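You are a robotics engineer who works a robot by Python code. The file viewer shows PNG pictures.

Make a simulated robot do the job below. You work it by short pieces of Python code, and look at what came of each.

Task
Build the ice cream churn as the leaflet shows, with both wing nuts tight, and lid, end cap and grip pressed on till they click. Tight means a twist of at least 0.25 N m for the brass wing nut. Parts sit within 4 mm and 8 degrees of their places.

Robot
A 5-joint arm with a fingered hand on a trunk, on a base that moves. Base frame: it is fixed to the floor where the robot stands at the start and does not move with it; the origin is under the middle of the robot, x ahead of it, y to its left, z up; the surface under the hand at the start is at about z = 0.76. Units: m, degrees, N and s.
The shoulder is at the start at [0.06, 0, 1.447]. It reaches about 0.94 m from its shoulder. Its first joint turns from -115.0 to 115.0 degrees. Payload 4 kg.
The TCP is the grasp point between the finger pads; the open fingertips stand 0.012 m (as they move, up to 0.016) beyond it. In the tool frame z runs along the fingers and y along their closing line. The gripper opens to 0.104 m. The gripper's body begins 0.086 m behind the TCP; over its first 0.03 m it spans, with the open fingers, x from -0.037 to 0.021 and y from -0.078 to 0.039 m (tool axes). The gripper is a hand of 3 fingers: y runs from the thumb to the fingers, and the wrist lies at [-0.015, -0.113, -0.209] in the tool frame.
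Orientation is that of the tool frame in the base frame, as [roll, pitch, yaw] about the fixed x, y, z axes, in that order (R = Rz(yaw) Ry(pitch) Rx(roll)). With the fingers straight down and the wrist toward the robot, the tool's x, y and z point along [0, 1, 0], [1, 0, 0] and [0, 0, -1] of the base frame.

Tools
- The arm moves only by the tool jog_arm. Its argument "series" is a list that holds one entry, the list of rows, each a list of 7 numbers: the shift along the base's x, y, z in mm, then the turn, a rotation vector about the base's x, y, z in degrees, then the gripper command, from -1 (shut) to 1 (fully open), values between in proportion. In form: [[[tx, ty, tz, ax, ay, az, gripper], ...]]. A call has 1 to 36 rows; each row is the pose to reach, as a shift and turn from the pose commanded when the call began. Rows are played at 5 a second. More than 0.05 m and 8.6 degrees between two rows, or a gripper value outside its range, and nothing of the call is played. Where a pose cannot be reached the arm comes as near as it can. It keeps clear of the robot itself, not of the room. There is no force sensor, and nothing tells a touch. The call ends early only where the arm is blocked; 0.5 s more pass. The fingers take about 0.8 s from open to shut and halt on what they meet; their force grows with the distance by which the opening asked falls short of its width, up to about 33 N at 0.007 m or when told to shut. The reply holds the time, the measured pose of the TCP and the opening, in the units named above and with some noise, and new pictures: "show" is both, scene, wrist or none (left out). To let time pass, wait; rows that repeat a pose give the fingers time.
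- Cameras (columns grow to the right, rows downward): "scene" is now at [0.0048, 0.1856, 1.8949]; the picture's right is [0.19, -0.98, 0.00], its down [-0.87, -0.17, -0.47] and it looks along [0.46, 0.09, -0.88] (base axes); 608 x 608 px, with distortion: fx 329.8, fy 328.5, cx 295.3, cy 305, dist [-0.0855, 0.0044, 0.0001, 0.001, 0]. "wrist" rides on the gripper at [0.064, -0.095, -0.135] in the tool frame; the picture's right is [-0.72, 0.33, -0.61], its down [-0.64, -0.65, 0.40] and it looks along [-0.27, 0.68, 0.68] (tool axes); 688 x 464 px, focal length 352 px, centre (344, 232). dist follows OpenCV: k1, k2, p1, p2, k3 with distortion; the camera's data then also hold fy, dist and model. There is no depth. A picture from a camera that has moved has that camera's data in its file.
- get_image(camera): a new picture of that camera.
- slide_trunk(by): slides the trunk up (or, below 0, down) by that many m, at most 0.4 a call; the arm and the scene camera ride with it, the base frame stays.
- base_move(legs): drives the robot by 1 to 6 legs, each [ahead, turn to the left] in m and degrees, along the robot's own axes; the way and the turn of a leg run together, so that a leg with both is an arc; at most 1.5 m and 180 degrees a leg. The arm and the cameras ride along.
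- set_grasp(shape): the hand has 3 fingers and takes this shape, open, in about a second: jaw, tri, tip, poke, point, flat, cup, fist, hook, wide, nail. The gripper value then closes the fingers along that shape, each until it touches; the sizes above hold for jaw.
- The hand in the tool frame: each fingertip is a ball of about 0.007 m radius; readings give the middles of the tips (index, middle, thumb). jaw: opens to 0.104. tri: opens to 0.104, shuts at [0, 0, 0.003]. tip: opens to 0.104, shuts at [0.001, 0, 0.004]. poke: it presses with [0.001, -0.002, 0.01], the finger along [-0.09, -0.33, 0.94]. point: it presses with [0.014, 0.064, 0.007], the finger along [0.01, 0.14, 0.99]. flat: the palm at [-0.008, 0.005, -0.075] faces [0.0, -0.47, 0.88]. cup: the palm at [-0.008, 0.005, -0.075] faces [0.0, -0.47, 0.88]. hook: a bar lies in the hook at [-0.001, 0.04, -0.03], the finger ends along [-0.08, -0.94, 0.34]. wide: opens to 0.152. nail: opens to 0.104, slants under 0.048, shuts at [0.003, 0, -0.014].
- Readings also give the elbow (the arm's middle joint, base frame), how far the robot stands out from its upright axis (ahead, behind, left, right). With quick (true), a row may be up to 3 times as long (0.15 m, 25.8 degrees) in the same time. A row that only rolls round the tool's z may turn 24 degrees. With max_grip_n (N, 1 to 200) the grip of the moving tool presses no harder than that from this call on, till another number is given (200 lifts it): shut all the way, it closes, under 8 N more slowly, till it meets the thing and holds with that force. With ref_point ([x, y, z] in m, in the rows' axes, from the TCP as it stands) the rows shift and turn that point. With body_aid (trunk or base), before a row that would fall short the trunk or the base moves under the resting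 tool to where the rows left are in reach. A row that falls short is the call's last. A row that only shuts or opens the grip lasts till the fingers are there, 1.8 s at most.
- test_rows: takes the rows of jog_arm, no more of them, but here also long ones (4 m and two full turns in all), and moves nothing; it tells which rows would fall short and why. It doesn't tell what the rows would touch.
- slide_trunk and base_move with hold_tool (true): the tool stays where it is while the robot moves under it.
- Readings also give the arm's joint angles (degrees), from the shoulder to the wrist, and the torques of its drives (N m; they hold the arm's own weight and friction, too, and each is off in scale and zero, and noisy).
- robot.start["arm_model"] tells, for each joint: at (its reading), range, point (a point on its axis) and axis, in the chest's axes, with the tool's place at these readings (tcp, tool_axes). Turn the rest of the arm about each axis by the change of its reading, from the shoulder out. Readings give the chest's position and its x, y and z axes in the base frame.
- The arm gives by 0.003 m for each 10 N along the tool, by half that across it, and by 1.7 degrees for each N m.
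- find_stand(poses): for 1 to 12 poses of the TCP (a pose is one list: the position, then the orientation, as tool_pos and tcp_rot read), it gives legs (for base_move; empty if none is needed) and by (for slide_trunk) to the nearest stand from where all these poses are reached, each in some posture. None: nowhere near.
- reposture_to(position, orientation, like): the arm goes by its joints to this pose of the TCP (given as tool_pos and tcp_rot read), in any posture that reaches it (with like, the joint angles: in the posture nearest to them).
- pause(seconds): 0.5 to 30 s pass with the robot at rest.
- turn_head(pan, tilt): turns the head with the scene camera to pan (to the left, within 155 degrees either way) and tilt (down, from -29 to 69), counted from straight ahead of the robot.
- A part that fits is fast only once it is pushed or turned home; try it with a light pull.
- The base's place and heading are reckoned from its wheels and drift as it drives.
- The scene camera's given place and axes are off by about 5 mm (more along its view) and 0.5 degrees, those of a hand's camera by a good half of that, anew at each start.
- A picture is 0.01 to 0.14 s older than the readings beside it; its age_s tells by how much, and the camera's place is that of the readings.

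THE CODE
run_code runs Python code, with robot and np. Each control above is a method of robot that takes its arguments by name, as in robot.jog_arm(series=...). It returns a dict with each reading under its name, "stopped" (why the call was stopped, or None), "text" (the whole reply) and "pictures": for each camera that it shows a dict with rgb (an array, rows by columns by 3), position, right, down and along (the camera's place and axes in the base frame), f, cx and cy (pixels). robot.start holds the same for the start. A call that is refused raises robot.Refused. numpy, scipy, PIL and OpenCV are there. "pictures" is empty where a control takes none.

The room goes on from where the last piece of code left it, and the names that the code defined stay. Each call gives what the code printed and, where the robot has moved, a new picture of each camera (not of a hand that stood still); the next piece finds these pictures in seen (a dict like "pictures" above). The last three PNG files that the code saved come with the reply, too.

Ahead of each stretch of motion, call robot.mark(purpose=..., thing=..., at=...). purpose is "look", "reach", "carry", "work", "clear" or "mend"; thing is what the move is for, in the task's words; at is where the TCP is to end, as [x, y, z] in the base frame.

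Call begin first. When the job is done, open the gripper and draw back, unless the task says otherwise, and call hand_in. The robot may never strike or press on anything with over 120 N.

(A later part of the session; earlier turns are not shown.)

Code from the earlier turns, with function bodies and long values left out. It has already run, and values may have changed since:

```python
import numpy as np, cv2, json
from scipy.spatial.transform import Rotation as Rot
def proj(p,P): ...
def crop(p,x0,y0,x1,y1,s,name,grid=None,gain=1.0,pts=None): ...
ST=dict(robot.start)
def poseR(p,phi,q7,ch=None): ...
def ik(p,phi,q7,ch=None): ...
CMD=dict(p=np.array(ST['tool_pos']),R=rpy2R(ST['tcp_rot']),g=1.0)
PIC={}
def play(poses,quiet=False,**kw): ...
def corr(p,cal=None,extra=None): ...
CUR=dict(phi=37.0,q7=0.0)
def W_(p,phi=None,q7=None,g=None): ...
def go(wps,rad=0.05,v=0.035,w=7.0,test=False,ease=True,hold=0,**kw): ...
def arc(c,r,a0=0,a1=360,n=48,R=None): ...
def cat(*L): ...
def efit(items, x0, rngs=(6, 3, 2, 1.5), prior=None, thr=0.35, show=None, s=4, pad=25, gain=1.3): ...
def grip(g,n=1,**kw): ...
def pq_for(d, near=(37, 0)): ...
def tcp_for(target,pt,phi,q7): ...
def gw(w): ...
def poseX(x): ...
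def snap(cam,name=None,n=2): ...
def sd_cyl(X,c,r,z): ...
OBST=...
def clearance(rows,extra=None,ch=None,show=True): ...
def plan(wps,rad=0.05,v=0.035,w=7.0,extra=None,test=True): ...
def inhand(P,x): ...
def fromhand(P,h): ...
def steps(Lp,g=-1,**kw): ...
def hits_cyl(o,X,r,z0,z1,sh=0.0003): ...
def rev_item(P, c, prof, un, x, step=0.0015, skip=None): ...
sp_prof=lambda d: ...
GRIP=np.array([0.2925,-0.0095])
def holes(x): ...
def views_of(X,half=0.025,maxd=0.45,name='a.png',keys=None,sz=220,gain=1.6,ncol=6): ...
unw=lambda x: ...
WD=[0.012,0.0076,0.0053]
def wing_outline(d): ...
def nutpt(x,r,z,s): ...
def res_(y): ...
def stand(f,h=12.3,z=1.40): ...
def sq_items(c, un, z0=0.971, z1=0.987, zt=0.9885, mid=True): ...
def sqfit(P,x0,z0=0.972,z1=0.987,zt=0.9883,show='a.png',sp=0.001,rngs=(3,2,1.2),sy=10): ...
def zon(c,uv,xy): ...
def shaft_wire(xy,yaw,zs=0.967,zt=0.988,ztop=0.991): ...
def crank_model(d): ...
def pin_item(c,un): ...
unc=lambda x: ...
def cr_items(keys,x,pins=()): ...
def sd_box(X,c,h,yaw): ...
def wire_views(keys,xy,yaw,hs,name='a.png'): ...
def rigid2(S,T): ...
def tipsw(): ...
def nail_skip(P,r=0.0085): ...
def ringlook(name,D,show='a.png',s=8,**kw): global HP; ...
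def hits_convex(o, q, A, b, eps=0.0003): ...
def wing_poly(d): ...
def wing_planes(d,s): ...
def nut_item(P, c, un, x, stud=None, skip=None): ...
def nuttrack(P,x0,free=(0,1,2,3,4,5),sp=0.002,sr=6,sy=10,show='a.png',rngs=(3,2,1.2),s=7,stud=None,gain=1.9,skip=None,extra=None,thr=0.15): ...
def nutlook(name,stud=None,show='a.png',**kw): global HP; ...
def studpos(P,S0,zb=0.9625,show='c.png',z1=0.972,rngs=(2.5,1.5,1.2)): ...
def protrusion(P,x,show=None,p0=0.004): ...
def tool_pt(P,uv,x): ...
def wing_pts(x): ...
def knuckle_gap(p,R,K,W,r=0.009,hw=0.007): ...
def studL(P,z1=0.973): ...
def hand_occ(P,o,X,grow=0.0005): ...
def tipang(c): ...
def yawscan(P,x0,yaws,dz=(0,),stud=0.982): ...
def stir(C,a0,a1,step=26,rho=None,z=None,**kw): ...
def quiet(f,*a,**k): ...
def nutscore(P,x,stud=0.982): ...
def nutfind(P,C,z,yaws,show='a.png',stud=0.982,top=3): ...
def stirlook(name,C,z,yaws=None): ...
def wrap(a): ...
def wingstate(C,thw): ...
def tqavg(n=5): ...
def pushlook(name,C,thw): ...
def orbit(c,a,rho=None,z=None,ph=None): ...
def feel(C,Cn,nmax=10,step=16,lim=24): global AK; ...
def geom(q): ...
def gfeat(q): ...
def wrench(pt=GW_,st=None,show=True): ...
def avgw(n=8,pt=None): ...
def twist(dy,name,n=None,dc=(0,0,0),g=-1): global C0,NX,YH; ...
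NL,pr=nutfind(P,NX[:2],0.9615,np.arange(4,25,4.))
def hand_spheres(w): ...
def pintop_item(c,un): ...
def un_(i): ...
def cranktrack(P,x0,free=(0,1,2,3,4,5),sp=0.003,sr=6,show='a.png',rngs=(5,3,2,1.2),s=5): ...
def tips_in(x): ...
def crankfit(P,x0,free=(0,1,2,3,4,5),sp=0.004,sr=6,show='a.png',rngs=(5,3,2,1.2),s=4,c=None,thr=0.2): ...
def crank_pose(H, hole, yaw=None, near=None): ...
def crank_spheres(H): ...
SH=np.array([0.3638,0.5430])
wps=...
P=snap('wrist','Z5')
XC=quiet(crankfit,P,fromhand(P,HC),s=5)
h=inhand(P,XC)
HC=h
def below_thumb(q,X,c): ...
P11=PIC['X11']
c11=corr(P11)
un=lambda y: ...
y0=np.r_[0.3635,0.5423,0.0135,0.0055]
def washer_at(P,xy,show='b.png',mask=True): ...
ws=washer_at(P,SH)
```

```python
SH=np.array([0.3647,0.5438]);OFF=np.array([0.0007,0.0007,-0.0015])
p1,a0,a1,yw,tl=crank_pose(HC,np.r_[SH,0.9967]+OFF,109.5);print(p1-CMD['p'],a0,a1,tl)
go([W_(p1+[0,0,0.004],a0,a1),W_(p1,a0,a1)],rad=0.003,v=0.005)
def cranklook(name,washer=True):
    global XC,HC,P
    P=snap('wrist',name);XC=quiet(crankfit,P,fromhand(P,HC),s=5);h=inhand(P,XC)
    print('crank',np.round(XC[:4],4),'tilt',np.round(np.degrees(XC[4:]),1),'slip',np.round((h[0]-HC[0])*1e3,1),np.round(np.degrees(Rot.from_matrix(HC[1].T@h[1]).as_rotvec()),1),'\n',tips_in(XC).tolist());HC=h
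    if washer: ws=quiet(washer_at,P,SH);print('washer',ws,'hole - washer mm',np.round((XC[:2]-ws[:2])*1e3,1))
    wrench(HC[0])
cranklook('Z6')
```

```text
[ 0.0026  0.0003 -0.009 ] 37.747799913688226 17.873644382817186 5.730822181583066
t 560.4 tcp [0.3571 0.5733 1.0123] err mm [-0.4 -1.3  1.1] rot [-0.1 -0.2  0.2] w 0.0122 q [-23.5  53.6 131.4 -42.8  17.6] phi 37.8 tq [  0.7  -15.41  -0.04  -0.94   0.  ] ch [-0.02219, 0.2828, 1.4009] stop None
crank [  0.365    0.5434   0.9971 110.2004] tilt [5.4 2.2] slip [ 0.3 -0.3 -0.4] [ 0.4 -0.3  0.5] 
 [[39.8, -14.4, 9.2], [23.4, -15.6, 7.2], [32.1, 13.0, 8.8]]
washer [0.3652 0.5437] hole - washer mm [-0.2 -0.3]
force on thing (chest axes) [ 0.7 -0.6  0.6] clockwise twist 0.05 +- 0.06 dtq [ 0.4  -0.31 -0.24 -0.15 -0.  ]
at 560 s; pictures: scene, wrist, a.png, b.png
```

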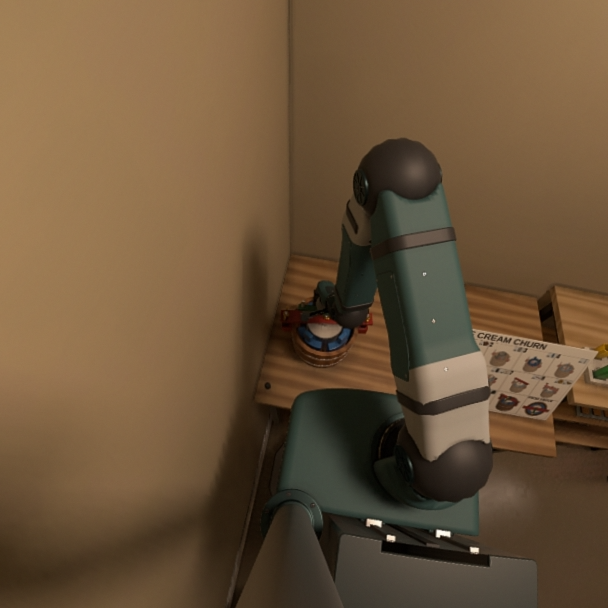

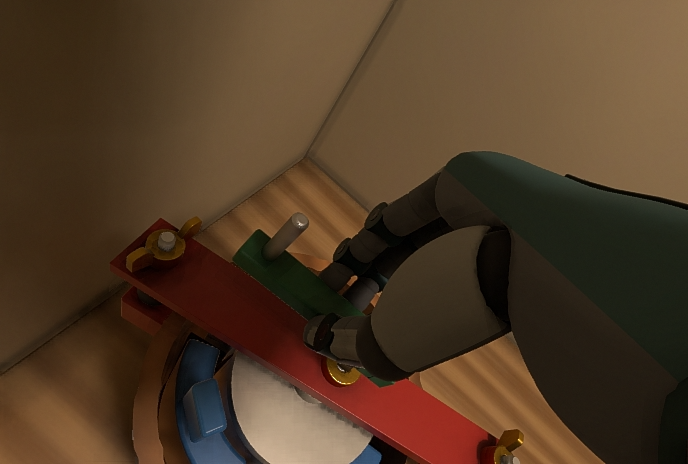

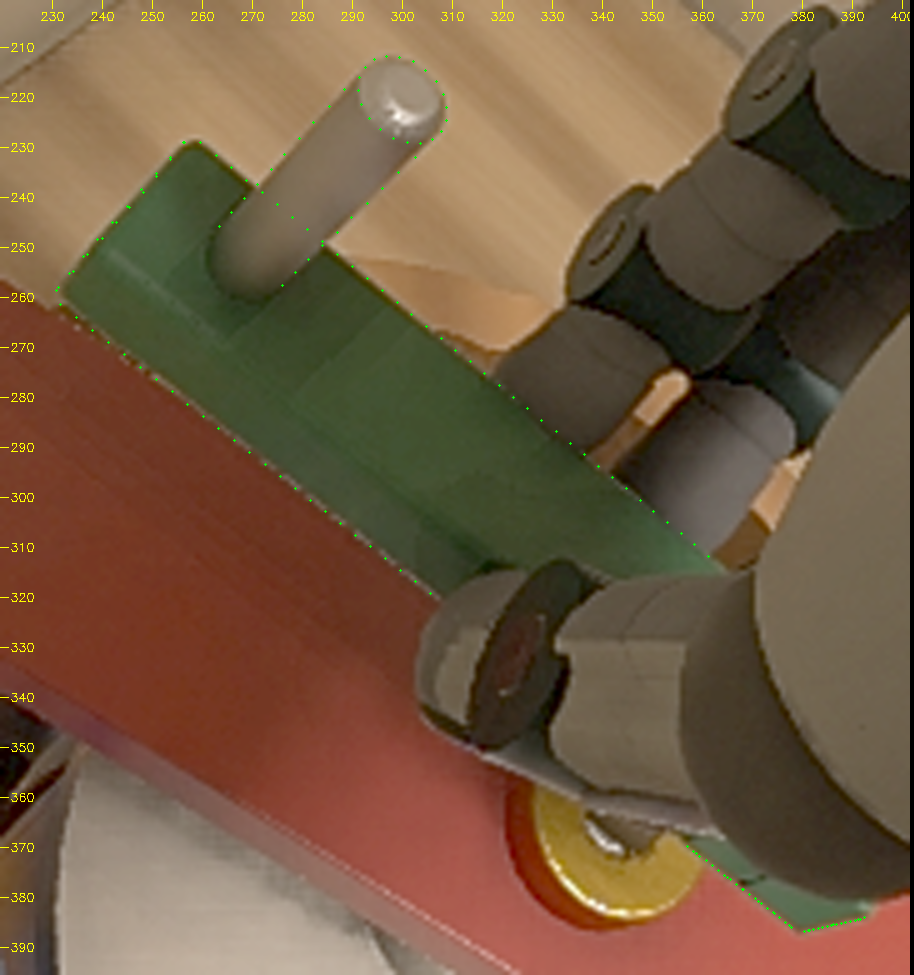

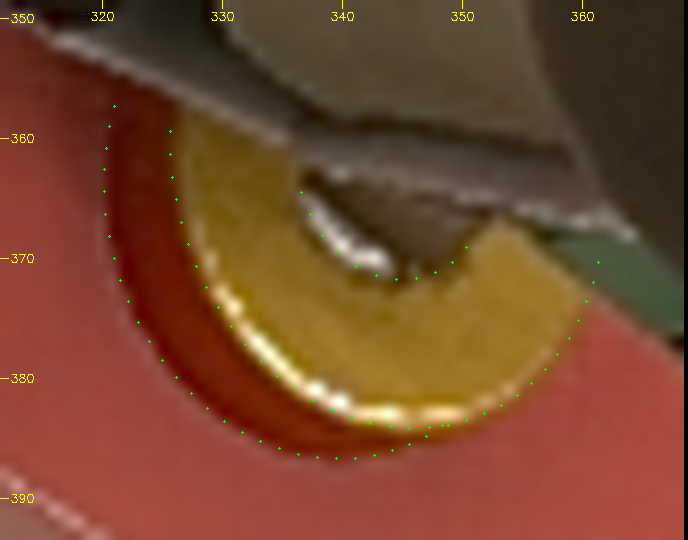

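```python
p0=CMD['p'].copy()
steps([p0+[0,0,-0.003],p0+[-0.0001,0,-0.0065],p0+[-0.0002,0,-0.0105]])
cranklook('Z7',washer=False)
```

```text
t 561.5 tcp [0.3571 0.5734 1.0017] err mm [-0.2 -1.1  1. ] rot [-0.1 -0.1  0.2] w 0.0118 q [-23.5  55.6 130.4 -43.9  17.6] phi 37.9 tq [  0.48 -15.76  -0.21  -0.95   0.03] ch [-0.02229, 0.2826, 1.4009] stop None
crank [  0.3643   0.5434   0.9862 109.8766] tilt [4.8 2.4] slip [-0.  -0.2  0.1] [ 0.4  0.6 -0.4] 
 [[39.8, -14.6, 10.0], [23.4, -16.0, 7.9], [31.8, 12.6, 9.3]]
force on thing (chest axes) [0.9 0.  0. ] clockwise twist 0.06 +- 0.06 dtq [ 0.18 -0.51 -0.53 -0.16  0.03]
at 561 s; pictures: scene, wrist, a.png
```

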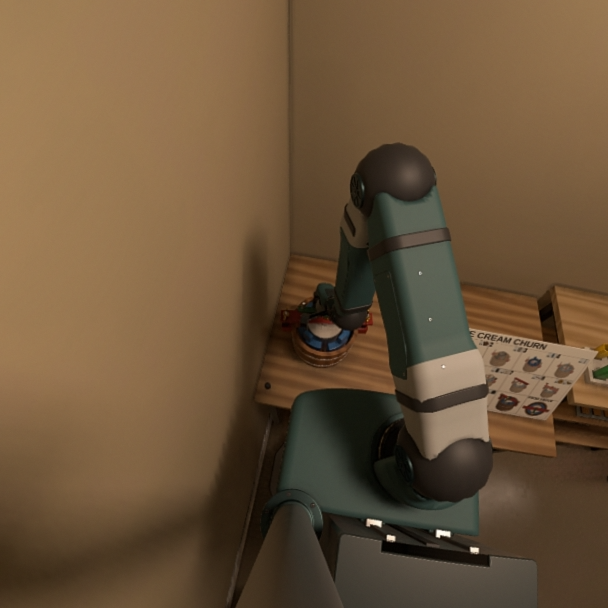

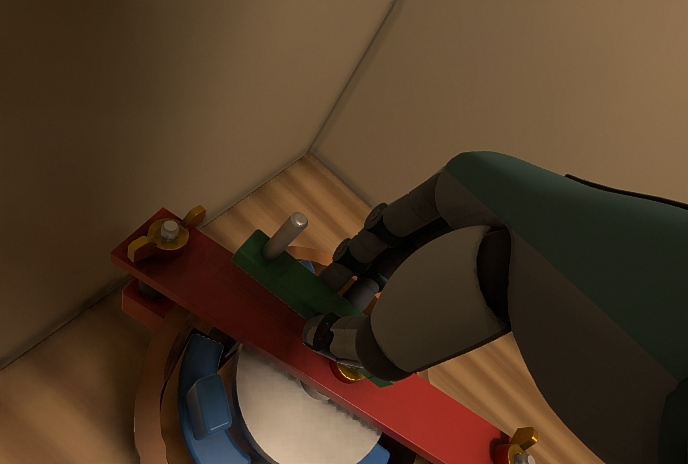

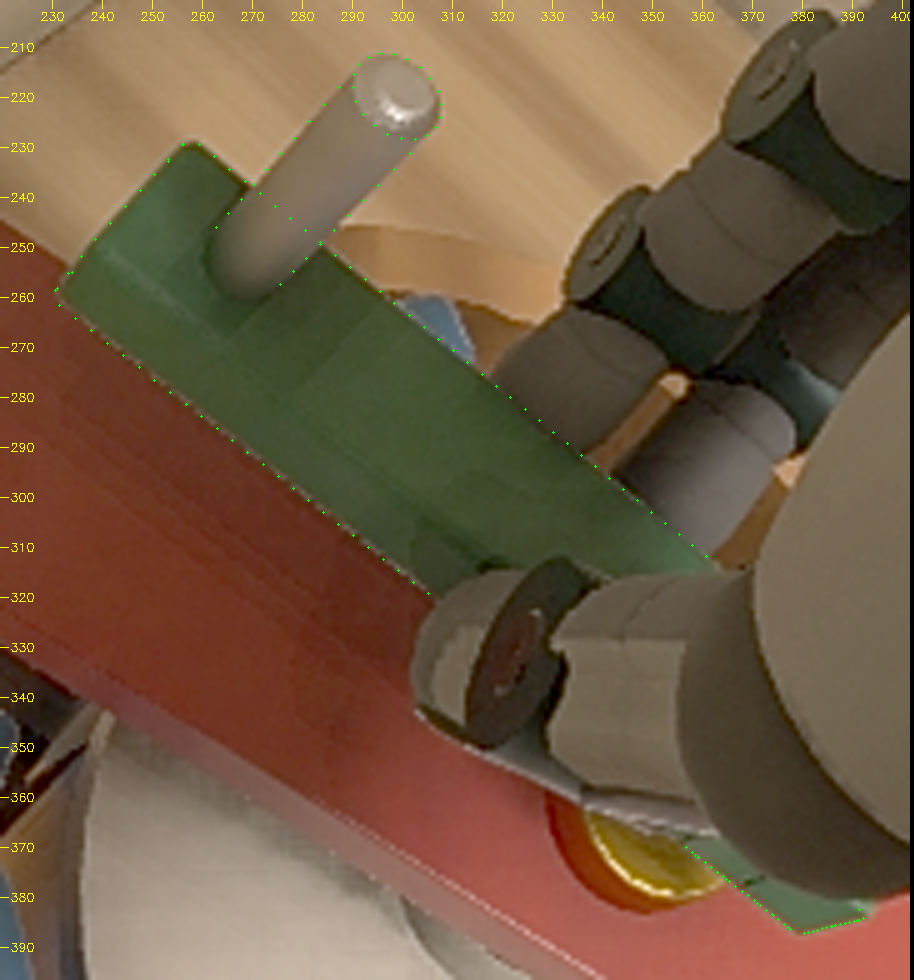

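```python
hc=CMD['p']+CMD['R']@HC[0];print(hc)
pl,a0,a1,ywl,_=crank_pose(HC,np.r_[hc[:2],0.98]);a0=(a0+ (a0+1.2*np.sign(CUR['phi']-a0) if abs(CUR['phi']-a0)>1.2 else a0))/2;print(a0,a1,ywl,CUR)
A0=np.array([CUR['phi'],CUR['q7']]);A1=np.array([a0,a1]);rows=[]
for z,s in [(hc[2]-0.0012,0.3),(hc[2]-0.0035,0.65),(hc[2]-0.007,0.92),(hc[2]-0.011,1),(hc[2]-0.0145,1)]:
    a=A0+(A1-A0)*s;p=tcp_for(np.r_[hc[:2],z],HC[0],*a);rows.append((p,poseR(p,*a)[0],-1))
play(rows);CUR['phi'],CUR['q7']=A1
cranklook('Z8',washer=False)
```

```text
[0.3646 0.5445 0.9851]
37.16769233692747 8.886598673096424 117.86052116575844 {'phi': np.float64(37.747799913688226), 'q7': np.float64(17.873644382817186)}
t 562.7 tcp [0.3515 0.5724 0.9845] err mm [-0.7 -1.9  1.3] rot [ 0.   0.1 -0.2] w 0.0118 q [-24.5  58.2 128.7 -44.    9. ] phi 37.1 tq [  0.13 -15.76   0.25  -0.85   0.09] ch [-0.02209, 0.2827, 1.4009] stop None
crank [  0.3636   0.5423   0.9712 117.1394] tilt [-0.7 -0.1] slip [-0.2 -0.1  0.1] [ 0.1  0.8 -0.5] 
 [[40.1, -14.3, 11.2], [23.7, -15.8, 8.9], [32.6, 13.1, 11.0]]
force on thing (chest axes) [-0.1  0.6  0.3] clockwise twist 0.08 +- 0.06 dtq [-0.17 -0.28 -0.17 -0.07  0.09]
at 563 s; pictures: scene, wrist, a.png
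```

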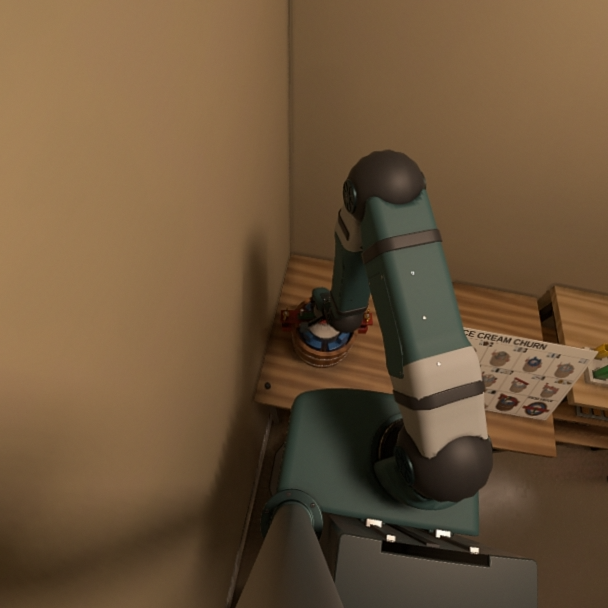

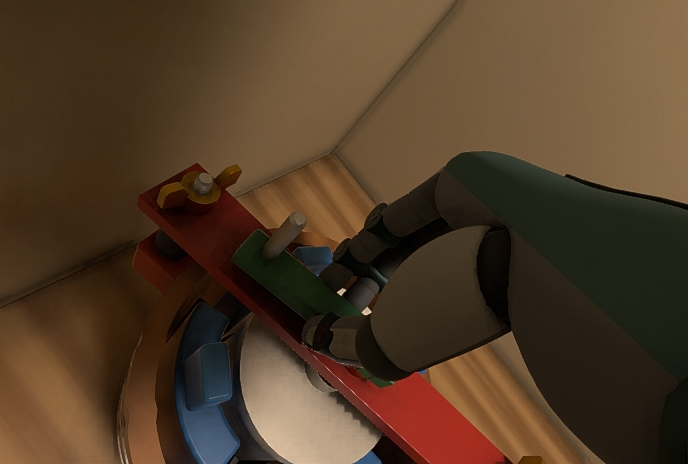

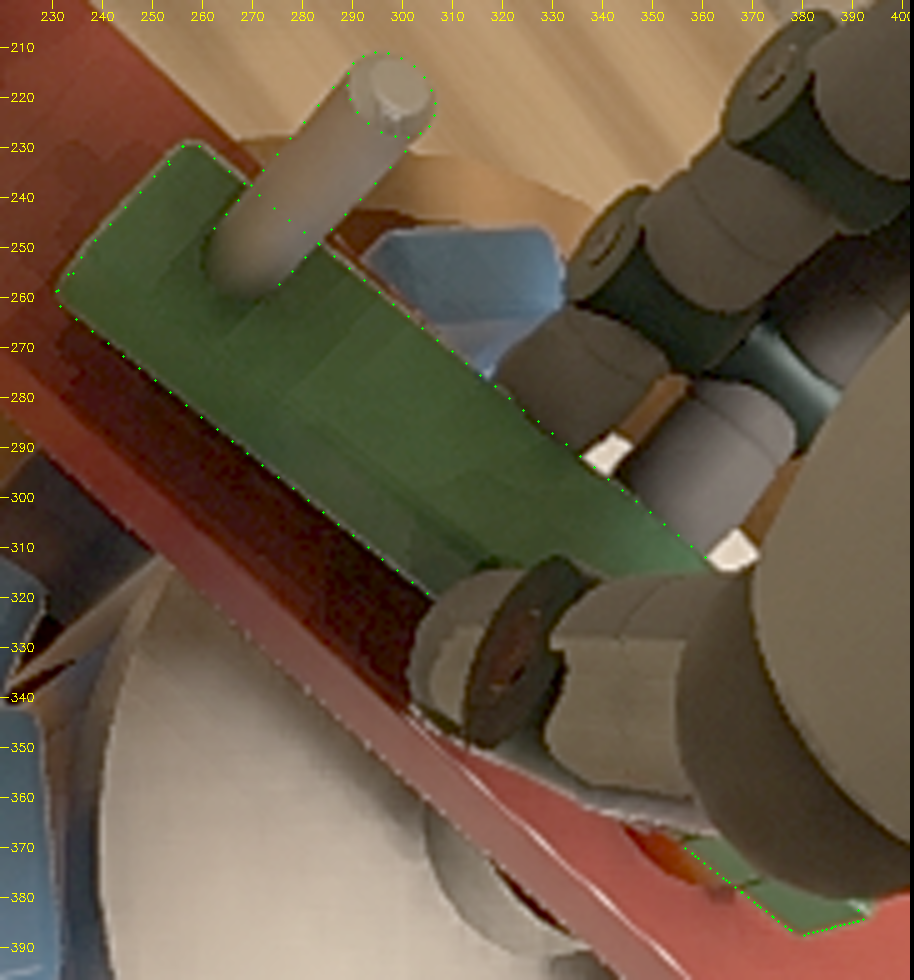

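```python
p0=CMD['p'].copy()
steps([p0+[0.0002,0.0003,-0.0023]]);wrench(HC[0])
robot.mark(purpose='clear',thing='crank',at=[float(v) for v in CMD['p']])
grip(gw(0.04))
P=snap('wrist','Z9');XC=cranktrack(P,np.r_[SH,0.9695,117,0,0],free=(0,1,2,3,4,5),sp=0.001);print(XC,np.degrees(XC[4:]))
views_of([GRIP[0],GRIP[1],0.785],half=0.04,maxd=0.6,name='b.png',sz=330,ncol=4)
```

```text
t 563.3 tcp [0.351  0.5733 0.9816] err mm [-1.4 -1.3  0.6] rot [ 0.1  0.1 -0.2] w 0.0118 q [-24.6  58.6 128.5 -44.2   9.1] phi 37.1 tq [  0.35 -15.66   0.43  -0.8    0.01] ch [-0.02209, 0.2828, 1.4009] stop None
force on thing (chest axes) [-0.  -0.1  0.3] clockwise twist 0.01 +- 0.06 dtq [ 0.05 -0.15 -0.01 -0.02  0.  ]
t 564.5 tcp [0.3509 0.5732 0.9817] err mm [-1.6 -1.3  0.7] rot [ 0.1  0.1 -0.2] w 0.0386 q [-24.6  58.6 128.5 -44.2   9.1] phi 37.1 tq [  0.18 -15.48   0.6   -0.75  -0.01] ch [-0.02219, 0.2827, 1.4009] stop None
fit [  0.3611   0.5422   0.9722 115.4409  -0.0408   0.0214] sd [0.0002 0.0001 0.0002 0.1675 0.0046 0.004 ] med px 0.20 n 183
fit [  0.3611   0.5422   0.9723 115.4709  -0.0403   0.0213] sd [0.0002 0.0001 0.0003 0.1681 0.0045 0.0037] med px 0.20 n 177
[  0.3611   0.5422   0.9723 115.4709  -0.0403   0.0213] [-2.3076  1.2224]
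['L2', 'L2b', 'G1', 'G2', 'O1', 'O2', 'O3', 'Q1', 'Q2']
at 565 s; pictures: scene, wrist, a.png, b.png
```

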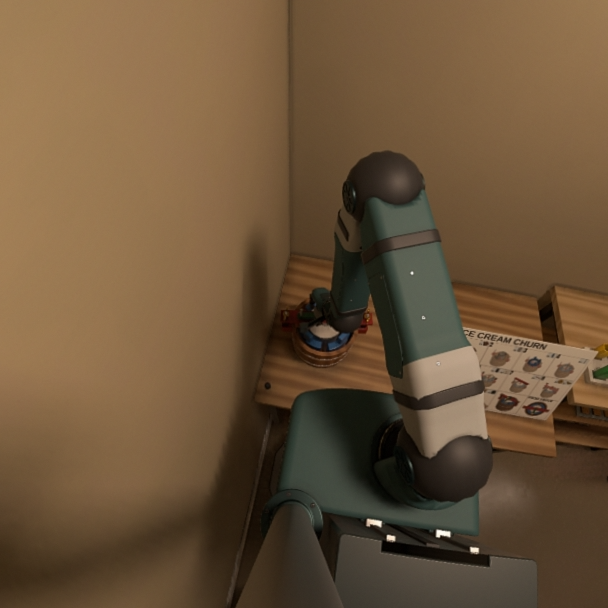

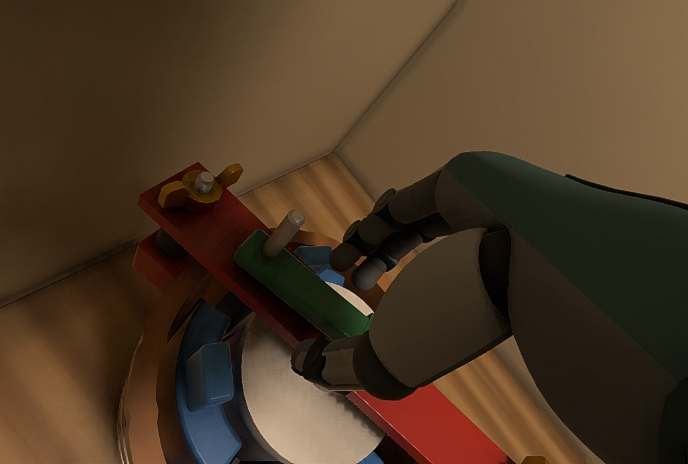

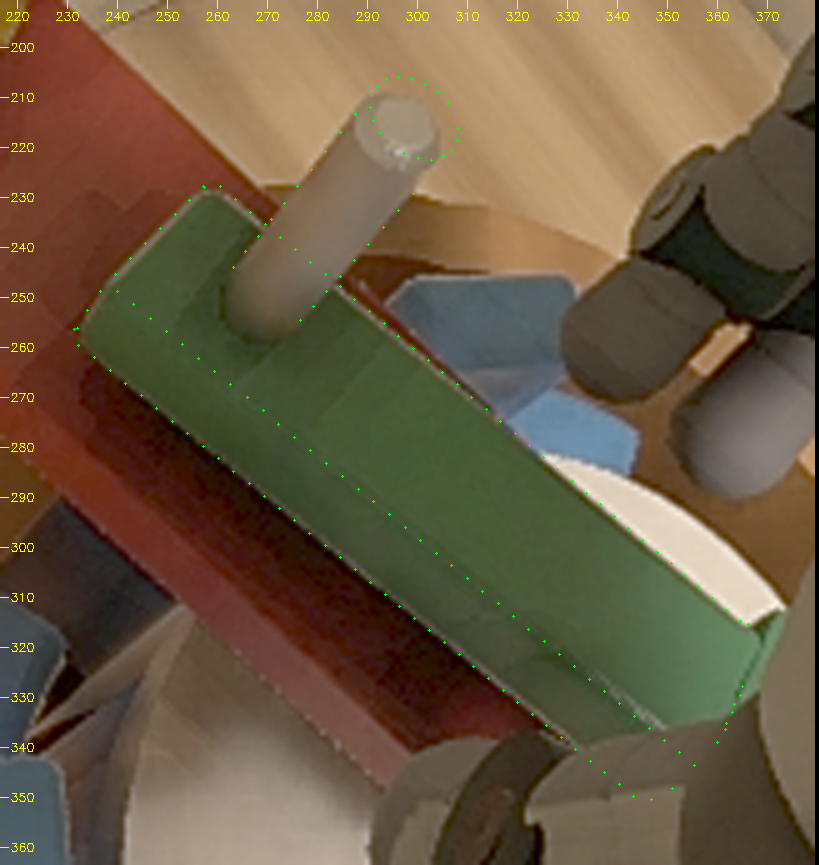

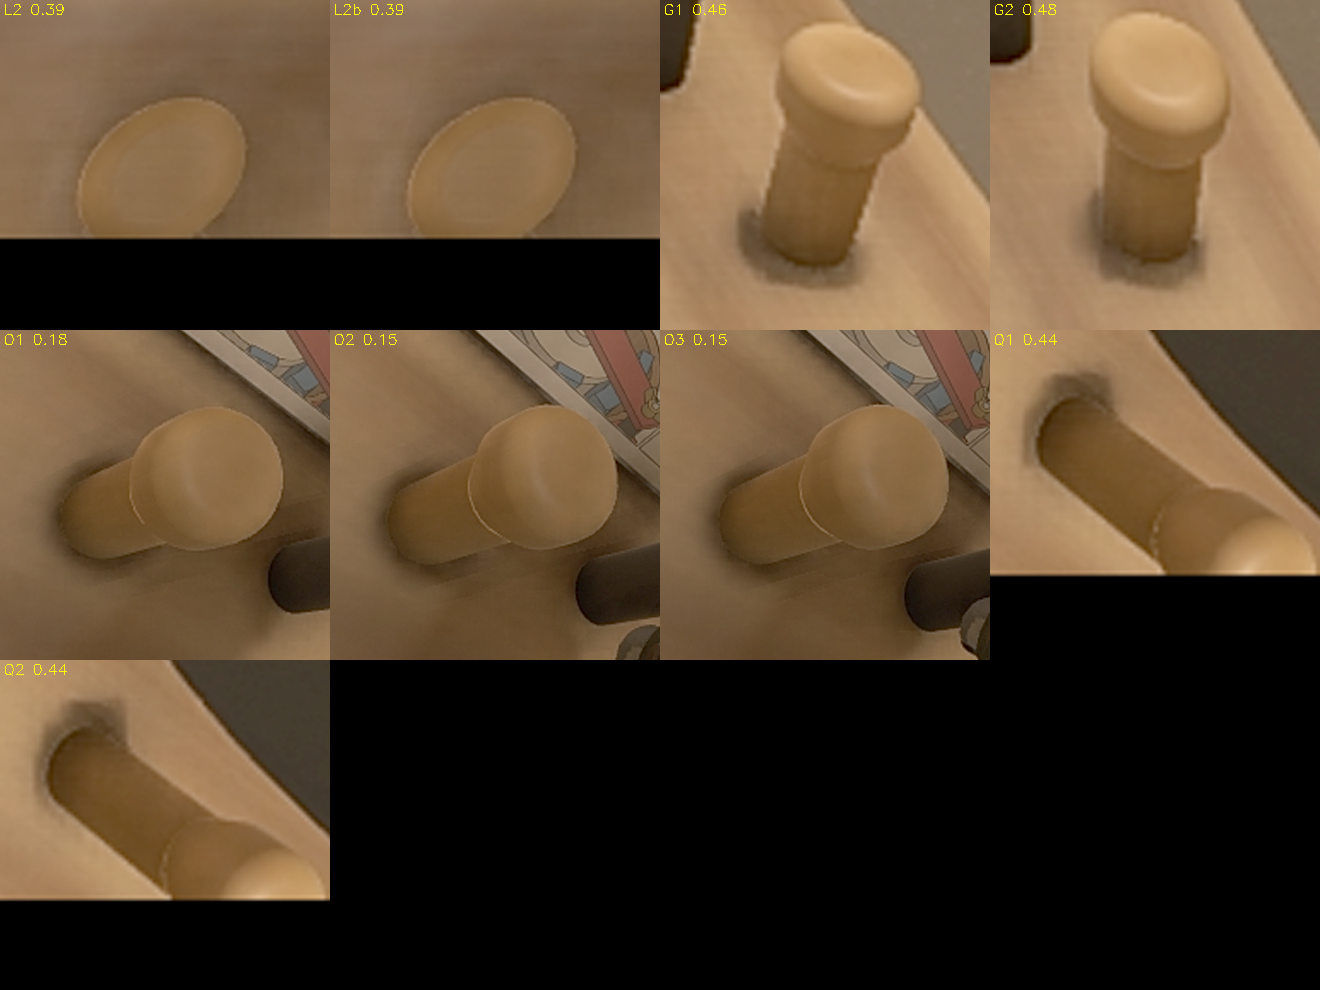

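```python
def revsil(c,pos,R,prof):
    # prof: rows of r,z,nr,nz ; gives the outline points on both sides (nan-free) and a flag whether they exist
    o=R.T@(c['position']-pos);d=np.hypot(*o[:2]);e=o[:2]/d;f=np.array([-e[1],e[0]]);r,z,nr,nz=prof.T
    ct=(nr*r+nz*(z-o[2]))/(nr*d+1e-9);ok=np.abs(ct)<0.97;ct=ct.clip(-0.999,0.999);Q=[];T=[]
    for s in (1,-1):
        u=ct[:,None]*e+s*np.sqrt(1-ct**2)[:,None]*f;q=np.c_[u*r[:,None],z];n=np.c_[u*nr[:,None],nz];t=np.cross(n,q-o);Q.append(q);T.append(t/np.linalg.norm(t,axis=1)[:,None])
    return np.vstack(Q),np.vstack(T),np.r_[ok,ok]
def grip_prof(d):
    R1,h1,Ra,Rb,H,ro=d;h2=H-ro;L=[[R1,z,1,0] for z in np.linspace(0.001,h1-0.001,22)]
    n=np.array([h2-h1,Ra-Rb]);n/=np.linalg.norm(n);L+=[[Ra+(Rb-Ra)*s,h1+(h2-h1)*s,*n] for s in np.linspace(0.1,0.9,7)]
    L+=[[Rb-ro+ro*np.cos(a),h2+ro*np.sin(a),np.cos(a),np.sin(a)] for a in np.radians(np.linspace(0,75,40))]
    return np.array(L)
def grip_item(P,c,un,x,occ=True,skip=None):
    def pts(x):
        pos,R,d=un(x);q,t,ok=revsil(c,pos,R,grip_prof(d));a=cat(arc(np.zeros(3),d[0],n=48),arc(np.r_[0,0,d[1]],d[2],n=48))
        return np.vstack([q,a[0]]),np.vstack([t,a[1]]),np.r_[ok,np.ones(96,bool)]
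    pos,R,d=un(x);q,t,ok=pts(x);o=R.T@(c['position']-pos)
    ok&=~hits_cyl(o,q,d[0]-0.0003,0,d[1])&~hits_cyl(o,q,d[2]-0.0003,d[1],d[4]-0.002)&~hits_cyl(o,q,d[3]-0.0006,d[4]-d[5]-0.003,d[4]-d[5]+0.001)
    if occ: ok&=~hand_occ(P,c['position'],q@R.T+pos)
    if skip is not None: ok&=~skip(q,q@R.T+pos,c)
    def m(x):
        pos,R,d=un(x);q,t,_=pts(x);return q[ok]@R.T+pos,t[ok]@R.T
    return (c,m)
keys=['O1','O3','G1','G2','Q1'];x0=np.r_[0.011,0.036,0.0135,0.015,0.054,0.005,GRIP,np.zeros(6)]
un_=lambda i:(lambda x:(np.r_[x[6:8]+(x[8+2*[0,0,0,1,2][i]:10+2*[0,0,0,1,2][i]] if i>1 else 0),0.760],np.eye(3),x[:6]))
x=x0.copy()
for it in range(3):
    items=[grip_item(PIC[k],corr(PIC[k]),un_(i),x,occ=False) for i,k in enumerate(keys)]
    x=efit(items,x,rngs=(6,4,2,1.2) if it==0 else (2,1.2),prior=lambda x:(x-x0)/0.003*0.5,show='a.png' if it==2 else None,s=4,pad=8,gain=1.4,thr=0.15)
GD=x[:6].copy();GRIP=x[6:8].copy()
```

```text
fit [ 0.011   0.0407  0.0143  0.0152  0.059   0.0083  0.2901 -0.0086  0.0019 -0.0013  0.0022 -0.0023  0.0009 -0.0009] sd [0.     0.0002 0.0001 0.0001 0.0007 0.0011 0.0001 0.     0.0001 0.0002 0.0001 0.0001 0.0001 0.0002] med px 0.26 n 728
fit [ 0.0109  0.0413  0.0144  0.015   0.0603  0.0102  0.2902 -0.0086  0.0019 -0.0013  0.0023 -0.0021  0.0008 -0.0008] sd [0.     0.0002 0.0001 0.0001 0.0011 0.0014 0.0001 0.     0.0002 0.0002 0.0001 0.0002 0.0001 0.0002] med px 0.25 n 618
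fit [ 0.0109  0.0415  0.0145  0.015   0.0548  0.0046  0.2902 -0.0086  0.0018 -0.0013  0.0022 -0.0021  0.0008 -0.0008] sd [0.     0.0002 0.0001 0.0001 0.0021 0.0023 0.0001 0.     0.0002 0.0002 0.0001 0.0002 0.0001 0.0002] med px 0.25 n 593
at 565 s; pictures: a.png
```

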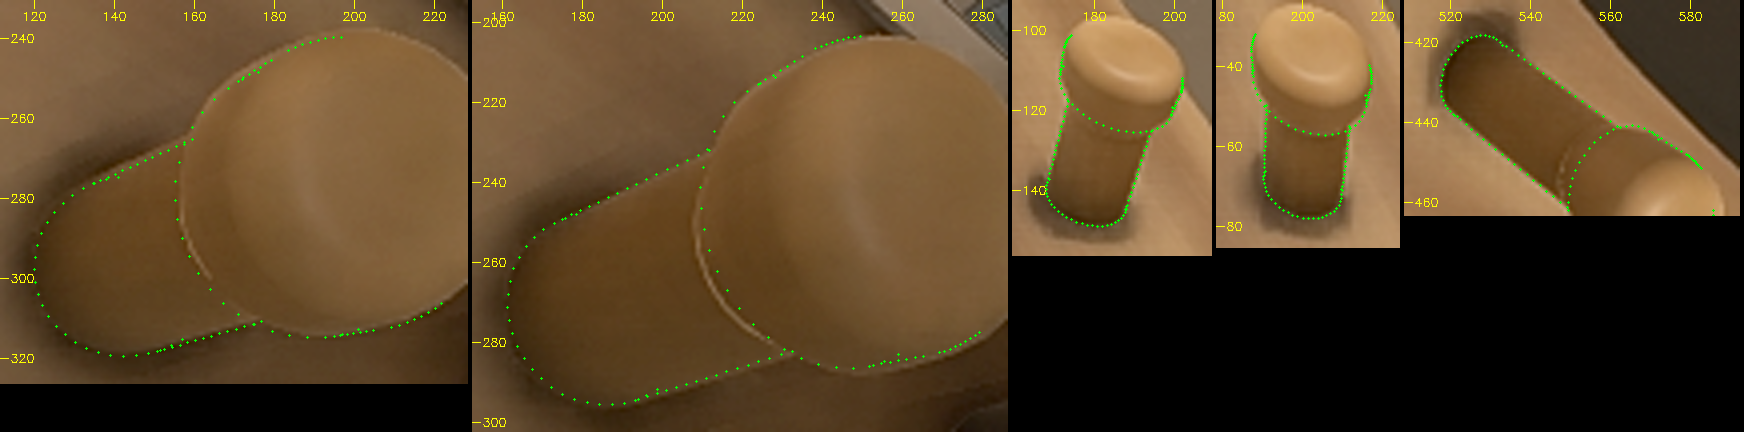

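```python
def torsil(c,pos,R,Rc,h2,ro,n=60):
    o=R.T@(c['position']-pos);d=np.hypot(*o[:2]);th=np.linspace(0,2*np.pi,n,endpoint=False);b=np.arctan2(o[1],o[0])
    A=Rc-d*np.cos(th);B=(h2-o[2])*np.ones(n);M=np.hypot(A,B);ph=np.arctan2(B,A);da=np.arccos(np.clip(-ro/M,-1,1));a=ph+da;a=(a+np.pi)%(2*np.pi)-np.pi
    u=np.c_[np.cos(th+b),np.sin(th+b)];q=np.c_[u*(Rc+ro*np.cos(a))[:,None],h2+ro*np.sin(a)];nn=np.c_[u*np.cos(a)[:,None],np.sin(a)];t=np.cross(nn,q-o)
    return q,t/np.linalg.norm(t,axis=1)[:,None],(a>0.0)&(a<1.5)
def grip_prof(d):
    R1,h1,Ra,Rb,H,ro=d;h2=H-ro;L=[[R1,z,1,0] for z in np.linspace(0.001,h1-0.001,22)]
    for s in np.linspace(0.08,0.92,8):
        n=np.array([h2-h1,-2*(Rb-Ra)*(1-s)]);n/=np.linalg.norm(n);L.append([Rb-(Rb-Ra)*(1-s)**2,h1+(h2-h1)*s,*n])
    return np.array(L)
def grip_item(P,c,un,x,occ=True,skip=None):
    def pts(x):
        pos,R,d=un(x);q,t,ok=revsil(c,pos,R,grip_prof(d));a=cat(arc(np.zeros(3),d[0],n=48),arc(np.r_[0,0,d[1]],d[2],n=48));q2,t2,ok2=torsil(c,pos,R,d[3]-d[5],d[4]-d[5],d[5])
        return np.vstack([q,a[0],q2]),np.vstack([t,a[1],t2]),np.r_[ok,np.ones(96,bool),ok2]
    pos,R,d=un(x);q,t,ok=pts(x);o=R.T@(c['position']-pos)
    ok&=~hits_cyl(o,q,d[0]-0.0003,0,d[1])&~hits_cyl(o,q,d[2]-0.0003,d[1],d[4]-0.003)&~hits_cyl(o,q,d[3]-0.0006,d[4]-d[5]-0.003,d[4]-d[5]+0.001)
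    if occ: ok&=~hand_occ(P,c['position'],q@R.T+pos)
    if skip is not None: ok&=~skip(q,q@R.T+pos,c)
    def m(x):
        pos,R,d=un(x);q,t,_=pts(x);return q[ok]@R.T+pos,t[ok]@R.T
    return (c,m)
x0=np.r_[0.011,0.039,0.0135,0.015,0.055,0.005,x[6:]];x=x0.copy()
for it in range(3):
    items=[grip_item(PIC[k],corr(PIC[k]),un_(i),x,occ=False) for i,k in enumerate(keys)]
    x=efit(items,x,rngs=(6,4,2,1.2) if it==0 else (2,1.2),prior=lambda x:(x-x0)/0.003*0.5,show='a.png' if it==2 else None,s=3,pad=8,gain=1.4,thr=0.15)
GD=x[:6].copy();GRIP=x[6:8].copy()
```

```text
fit [ 0.0109  0.04    0.0138  0.0152  0.0566  0.0042  0.2901 -0.0084  0.002  -0.0015  0.0023 -0.0026  0.0009 -0.001 ] sd [0.     0.0002 0.0001 0.0001 0.0006 0.0009 0.0001 0.     0.0002 0.0002 0.0001 0.0001 0.0001 0.0002] med px 0.23 n 658
fit [ 0.0109  0.0405  0.0142  0.015   0.0565  0.0039  0.2901 -0.0085  0.0019 -0.0015  0.0022 -0.0025  0.0009 -0.0009] sd [0.     0.0002 0.0001 0.0001 0.0006 0.001  0.0001 0.0001 0.0002 0.0002 0.0001 0.0001 0.0001 0.0002] med px 0.24 n 659
fit [ 0.0109  0.041   0.0143  0.015   0.0562  0.0033  0.2902 -0.0085  0.0018 -0.0016  0.0022 -0.0025  0.0008 -0.0009] sd [0.     0.0002 0.0001 0.0001 0.0006 0.001  0.0001 0.     0.0001 0.0002 0.0001 0.0001 0.0001 0.0002] med px 0.25 n 654
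at 565 s; pictures: a.png
```

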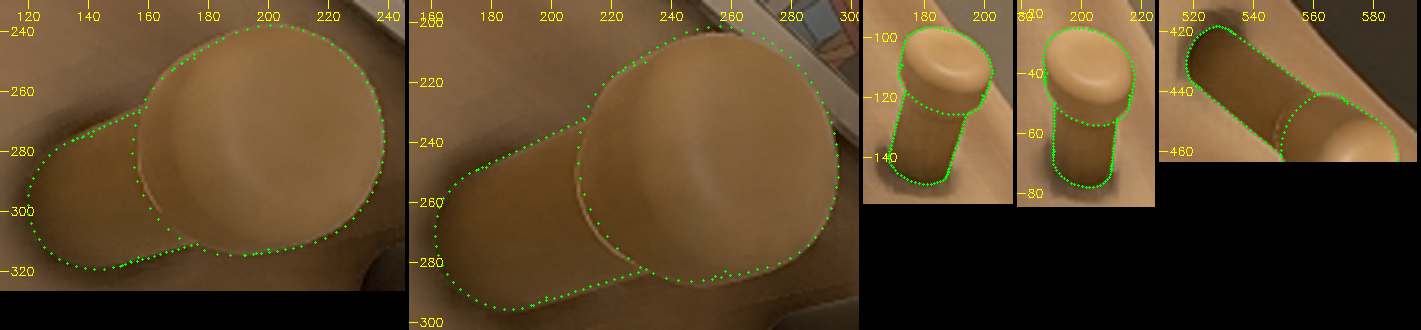

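```python
CY=116.0
def pinxy(cy=None): cy=CY if cy is None else cy;return SH+0.074*np.array([np.cos(np.radians(cy)),np.sin(np.radians(cy))])
OBST['pin']=lambda X:sd_cyl(X,pinxy(),0.0045,1.015)
OBST['crank']=lambda X:sd_box(X,np.r_[(SH+pinxy())/2,0.975],np.array([0.05,0.0095,0.006]),CY)
OBST['grip']=lambda X:sd_cyl(X,GRIP,0.015,0.817)
GG=np.array([-0.002,-0.001,0.0035]);aG=tuple(pq_for(-np.array([0,-0.02,-1.0])));print(aG)
pG=tcp_for(np.r_[GRIP,0.8075],GG,*aG);hovG=pG+[-0.003,0.003,0.035]
wps=[W_(CMD['p']+[0,0,0.06]),W_([0.335,0.43,1.04],*aG,gw(0.055)),W_([0.295,0.20,0.975]),W_(hovG+[-0.008,0.02,0.05]),W_(hovG)]
rows=plan(wps,rad=0.08)
clearance([(pG,poseR(pG,*aG)[0],gw(0.055))]);print(pG,ik(pG,*aG))
```

```text
(np.float64(35.851542837571735), np.float64(-0.014478635781270328))
IK? [ 0.3334  0.4258  1.0343 36.0019  1.0025  0.0247] [ -6.7702  48.9443 147.8707 -52.8169   1.0025]
Traceback (most recent call last):
  File "code346", line 9, in <module>
    rows=plan(wps,rad=0.08)
  File "code72", line 39, in plan
    path,end=cpath(wps,rad);rows=retime(path,v,w);clearance(rows,extra)
             ~~~~~^^^^^^^^^
  File "code12", line 24, in cpath
    if not okq(q,0.2): print('IK?',d,q);raise RuntimeError('ik')
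                                        ^^^^^^^^^^^^^^^^^^^^^^^^
RuntimeError: ik
at 565 s; pictures: none, as the robot has not moved
```

```python
aG=(38.0,0.0);pG=tcp_for(np.r_[GRIP,0.8075],GG,*aG);hovG=pG+[-0.002,0.002,0.035]
wps=[W_(CMD['p']+[0.003,-0.002,0.055]),W_([0.375,0.43,1.03],*aG,gw(0.055)),W_([0.325,0.22,0.95]),W_(hovG+[-0.004,0.02,0.045]),W_(hovG)]
rows=plan(wps,rad=0.08)
clearance([(pG,poseR(pG,*aG)[0],gw(0.055))]);print(pG,ik(pG,*aG));clearance(rows[2:])
```

```text
{'leaflet': (41, 12, 0), 'shaft': (23, 0, 8), 'tabs': (49, 0, 0), 'grip': (24, 20, 0), 'lid': (54, 0, 0), 'bar': (22, 0, 8), 'washer': (24, 0, 8), 'nut R': (25, 6, 0), 'nut L': (59, 0, 0), 'pin': (37, 0, 0), 'crank': (10, 0, 8)}
21 rows; every row is in reach
{'table': (39, 0, 8), 'leaflet': (43, 0, 0), 'grip': (10, 0, 8)}
[ 0.2923 -0.008   0.811 ] [ 66.0063  88.9246 106.6179 -53.5426   0.    ]
{'leaflet': (41, 10, 0), 'shaft': (33, 0, 0), 'grip': (24, 18, 0), 'bar': (43, 4, 0), 'washer': (53, 0, 0), 'nut R': (25, 4, 0), 'crank': (41, 0, 0)}
at 565 s; pictures: scene, wrist
```

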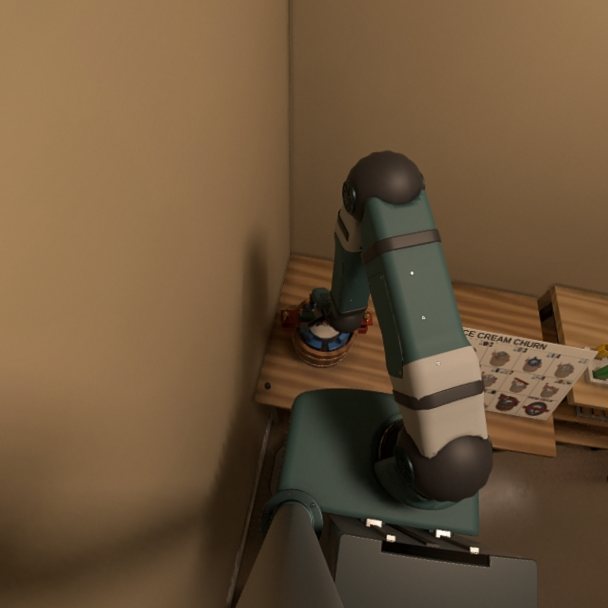

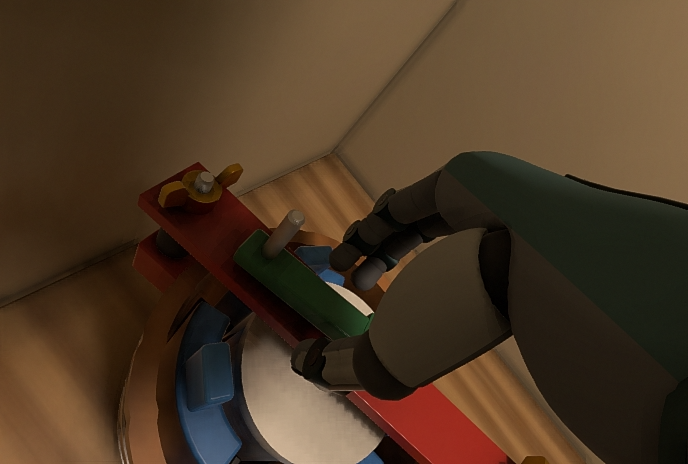

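```python
robot.mark(purpose='reach',thing='grip',at=[float(v) for v in pG])
w1=[W_(CMD['p']+[0.003,-0.002,0.055]),W_([0.374,0.455,1.032],*aG,gw(0.055))]
plan(w1,rad=0.04,test=False)
go(w1,rad=0.04)
P=snap('wrist','a1');XC=cranktrack(P,np.r_[SH,0.9695,116,0,0],sp=0.002,s=4);print(XC,np.degrees(XC[4:]))
```

```text
{'shaft': (24, 0, 8), 'tabs': (48, 0, 0), 'lid': (54, 0, 0), 'bar': (22, 0, 8), 'washer': (24, 0, 8), 'nut R': (42, 5, 0), 'nut L': (58, 0, 0), 'pin': (37, 0, 0), 'crank': (9, 0, 8)}
t 566.3 tcp [0.374 0.454 1.032] err mm [ 0. -1.  0.] rot [ 0.   0.  -0.2] w 0.0547 q [ -8.8  49.1 141.1 -48.3   0.1] phi 38.1 tq [  0.77 -13.52   0.55  -0.71   0.02] ch [-0.02219, 0.2826, 1.4009] stop None
fit [  0.3634   0.5433   0.9698 115.5912  -0.0358  -0.0131] sd [0.0001 0.0001 0.0002 0.119  0.0033 0.0024] med px 0.18 n 278
fit [  0.3634   0.5433   0.9698 115.595   -0.0359  -0.0128] sd [0.0001 0.0001 0.0002 0.1196 0.0033 0.0024] med px 0.18 n 278
[  0.3634   0.5433   0.9698 115.595   -0.0359  -0.0128] [-2.0589 -0.733 ]
at 566 s; pictures: scene, wrist, a.png
```

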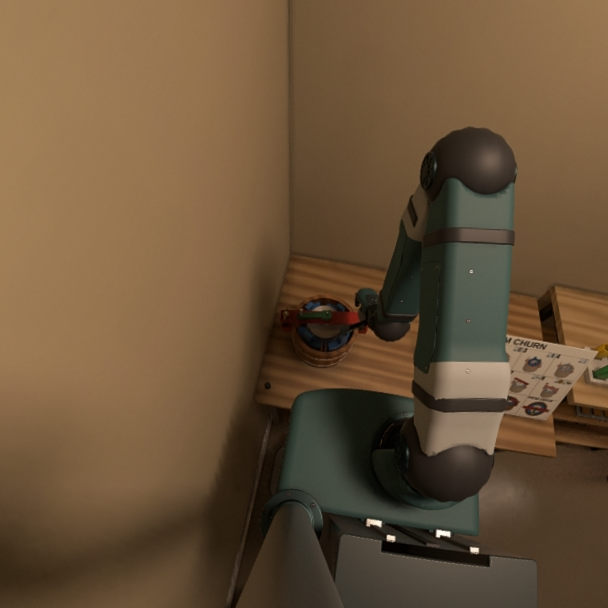

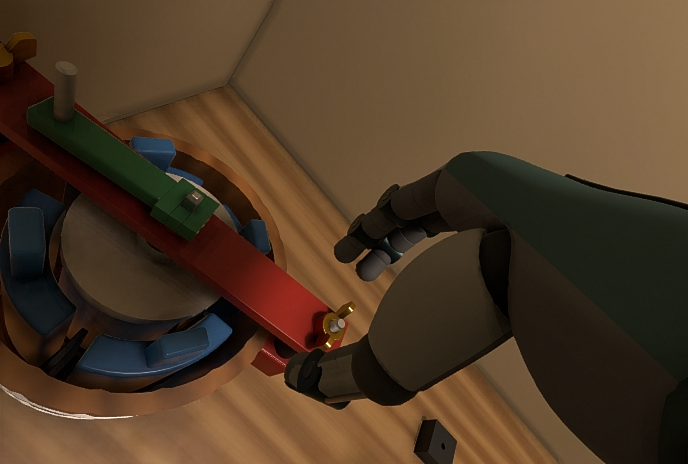

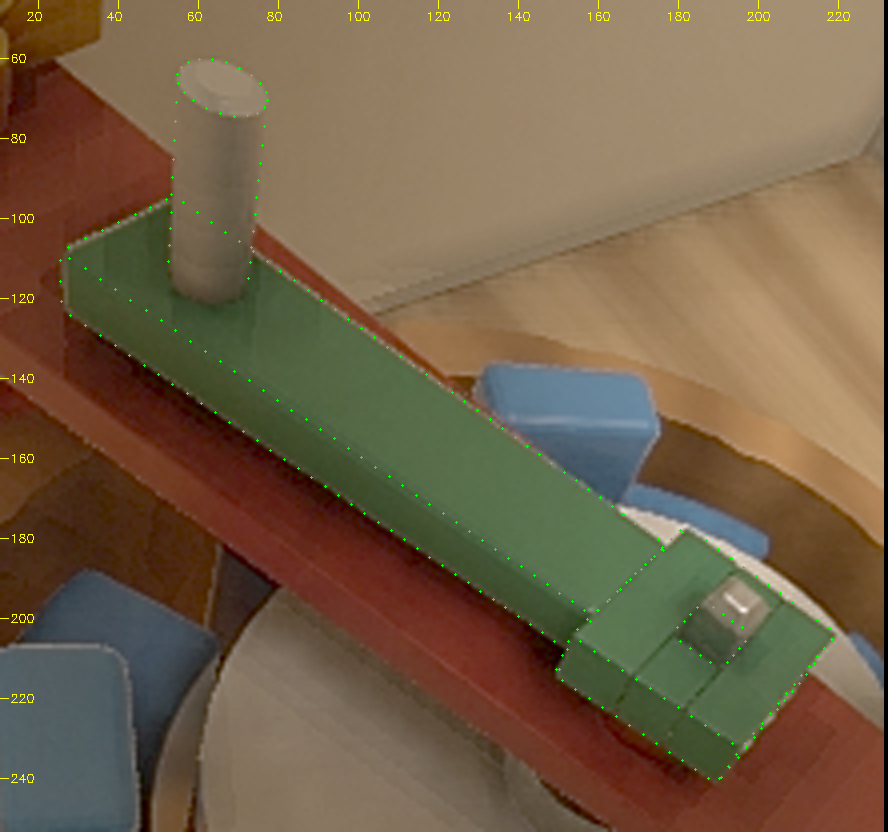

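```python
XCR=XC.copy();CY=115.6
wps=[W_([0.36,0.35,1.0]),W_([0.325,0.22,0.95]),W_(hovG+[-0.004,0.02,0.045]),W_(hovG)]
plan(wps,rad=0.08,test=False);go(wps,rad=0.08)
def griptrack(P,x0,free=(0,1,2,4,5),sp=0.003,sr=4,show='a.png',rngs=(6,4,2,1.2),s=6,skip=None,occ=True):
    c=corr(P);x0=np.r_[x0,0,0,0][:6].astype(float);free=list(free);sd=np.array([sp,sp,sp,1,np.radians(sr),np.radians(sr)])[free]
    def full(y): x=x0.copy();x[free]=y;return x
    un=lambda y:(*poseX(full(y)),GD);y=x0[free]
    for k in range(2): y=efit([grip_item(P,c,un,y,occ,skip)],y,rngs=rngs if k==0 else (1.5,1.2),prior=lambda y:(y-x0[free])/sd*0.5,show=show if k else None,s=s,pad=14,gain=1.6,thr=0.15)
    return full(y)
P=snap('wrist','a2');XG=griptrack(P,np.r_[GRIP,0.760],free=(0,1),rngs=(9,6,4,2,1.2));print(XG,tips_in(XG))
```

```text
{'leaflet': (40, 8, 0), 'grip': (24, 15, 0), 'bar': (43, 2, 0), 'nut R': (25, 1, 0)}
t 569.9 tcp [ 0.2909 -0.0089  0.8483] err mm [ 0.6 -3.   2.2] rot [ 0.2  0.1 -0.2] w 0.0547 q [ 66.2  82.9 113.1 -53.8   0.1] phi 37.8 tq [  1.02 -16.95   2.19  -0.81  -0.03] ch [-0.0212, 0.2806, 1.4027] stop None
fit [ 0.2918 -0.0096] sd [0.     0.0001] med px 0.25 n 135
fit [ 0.2918 -0.0096] sd [0.     0.0001] med px 0.25 n 135
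[ 0.2918 -0.0096  0.76    0.      0.      0.    ] [[ 23.9 -22.5  85.2]
 [ 11.2 -33.5  85.2]
 [-22.3  28.   84.5]]
at 570 s; pictures: scene, wrist, a.png
```

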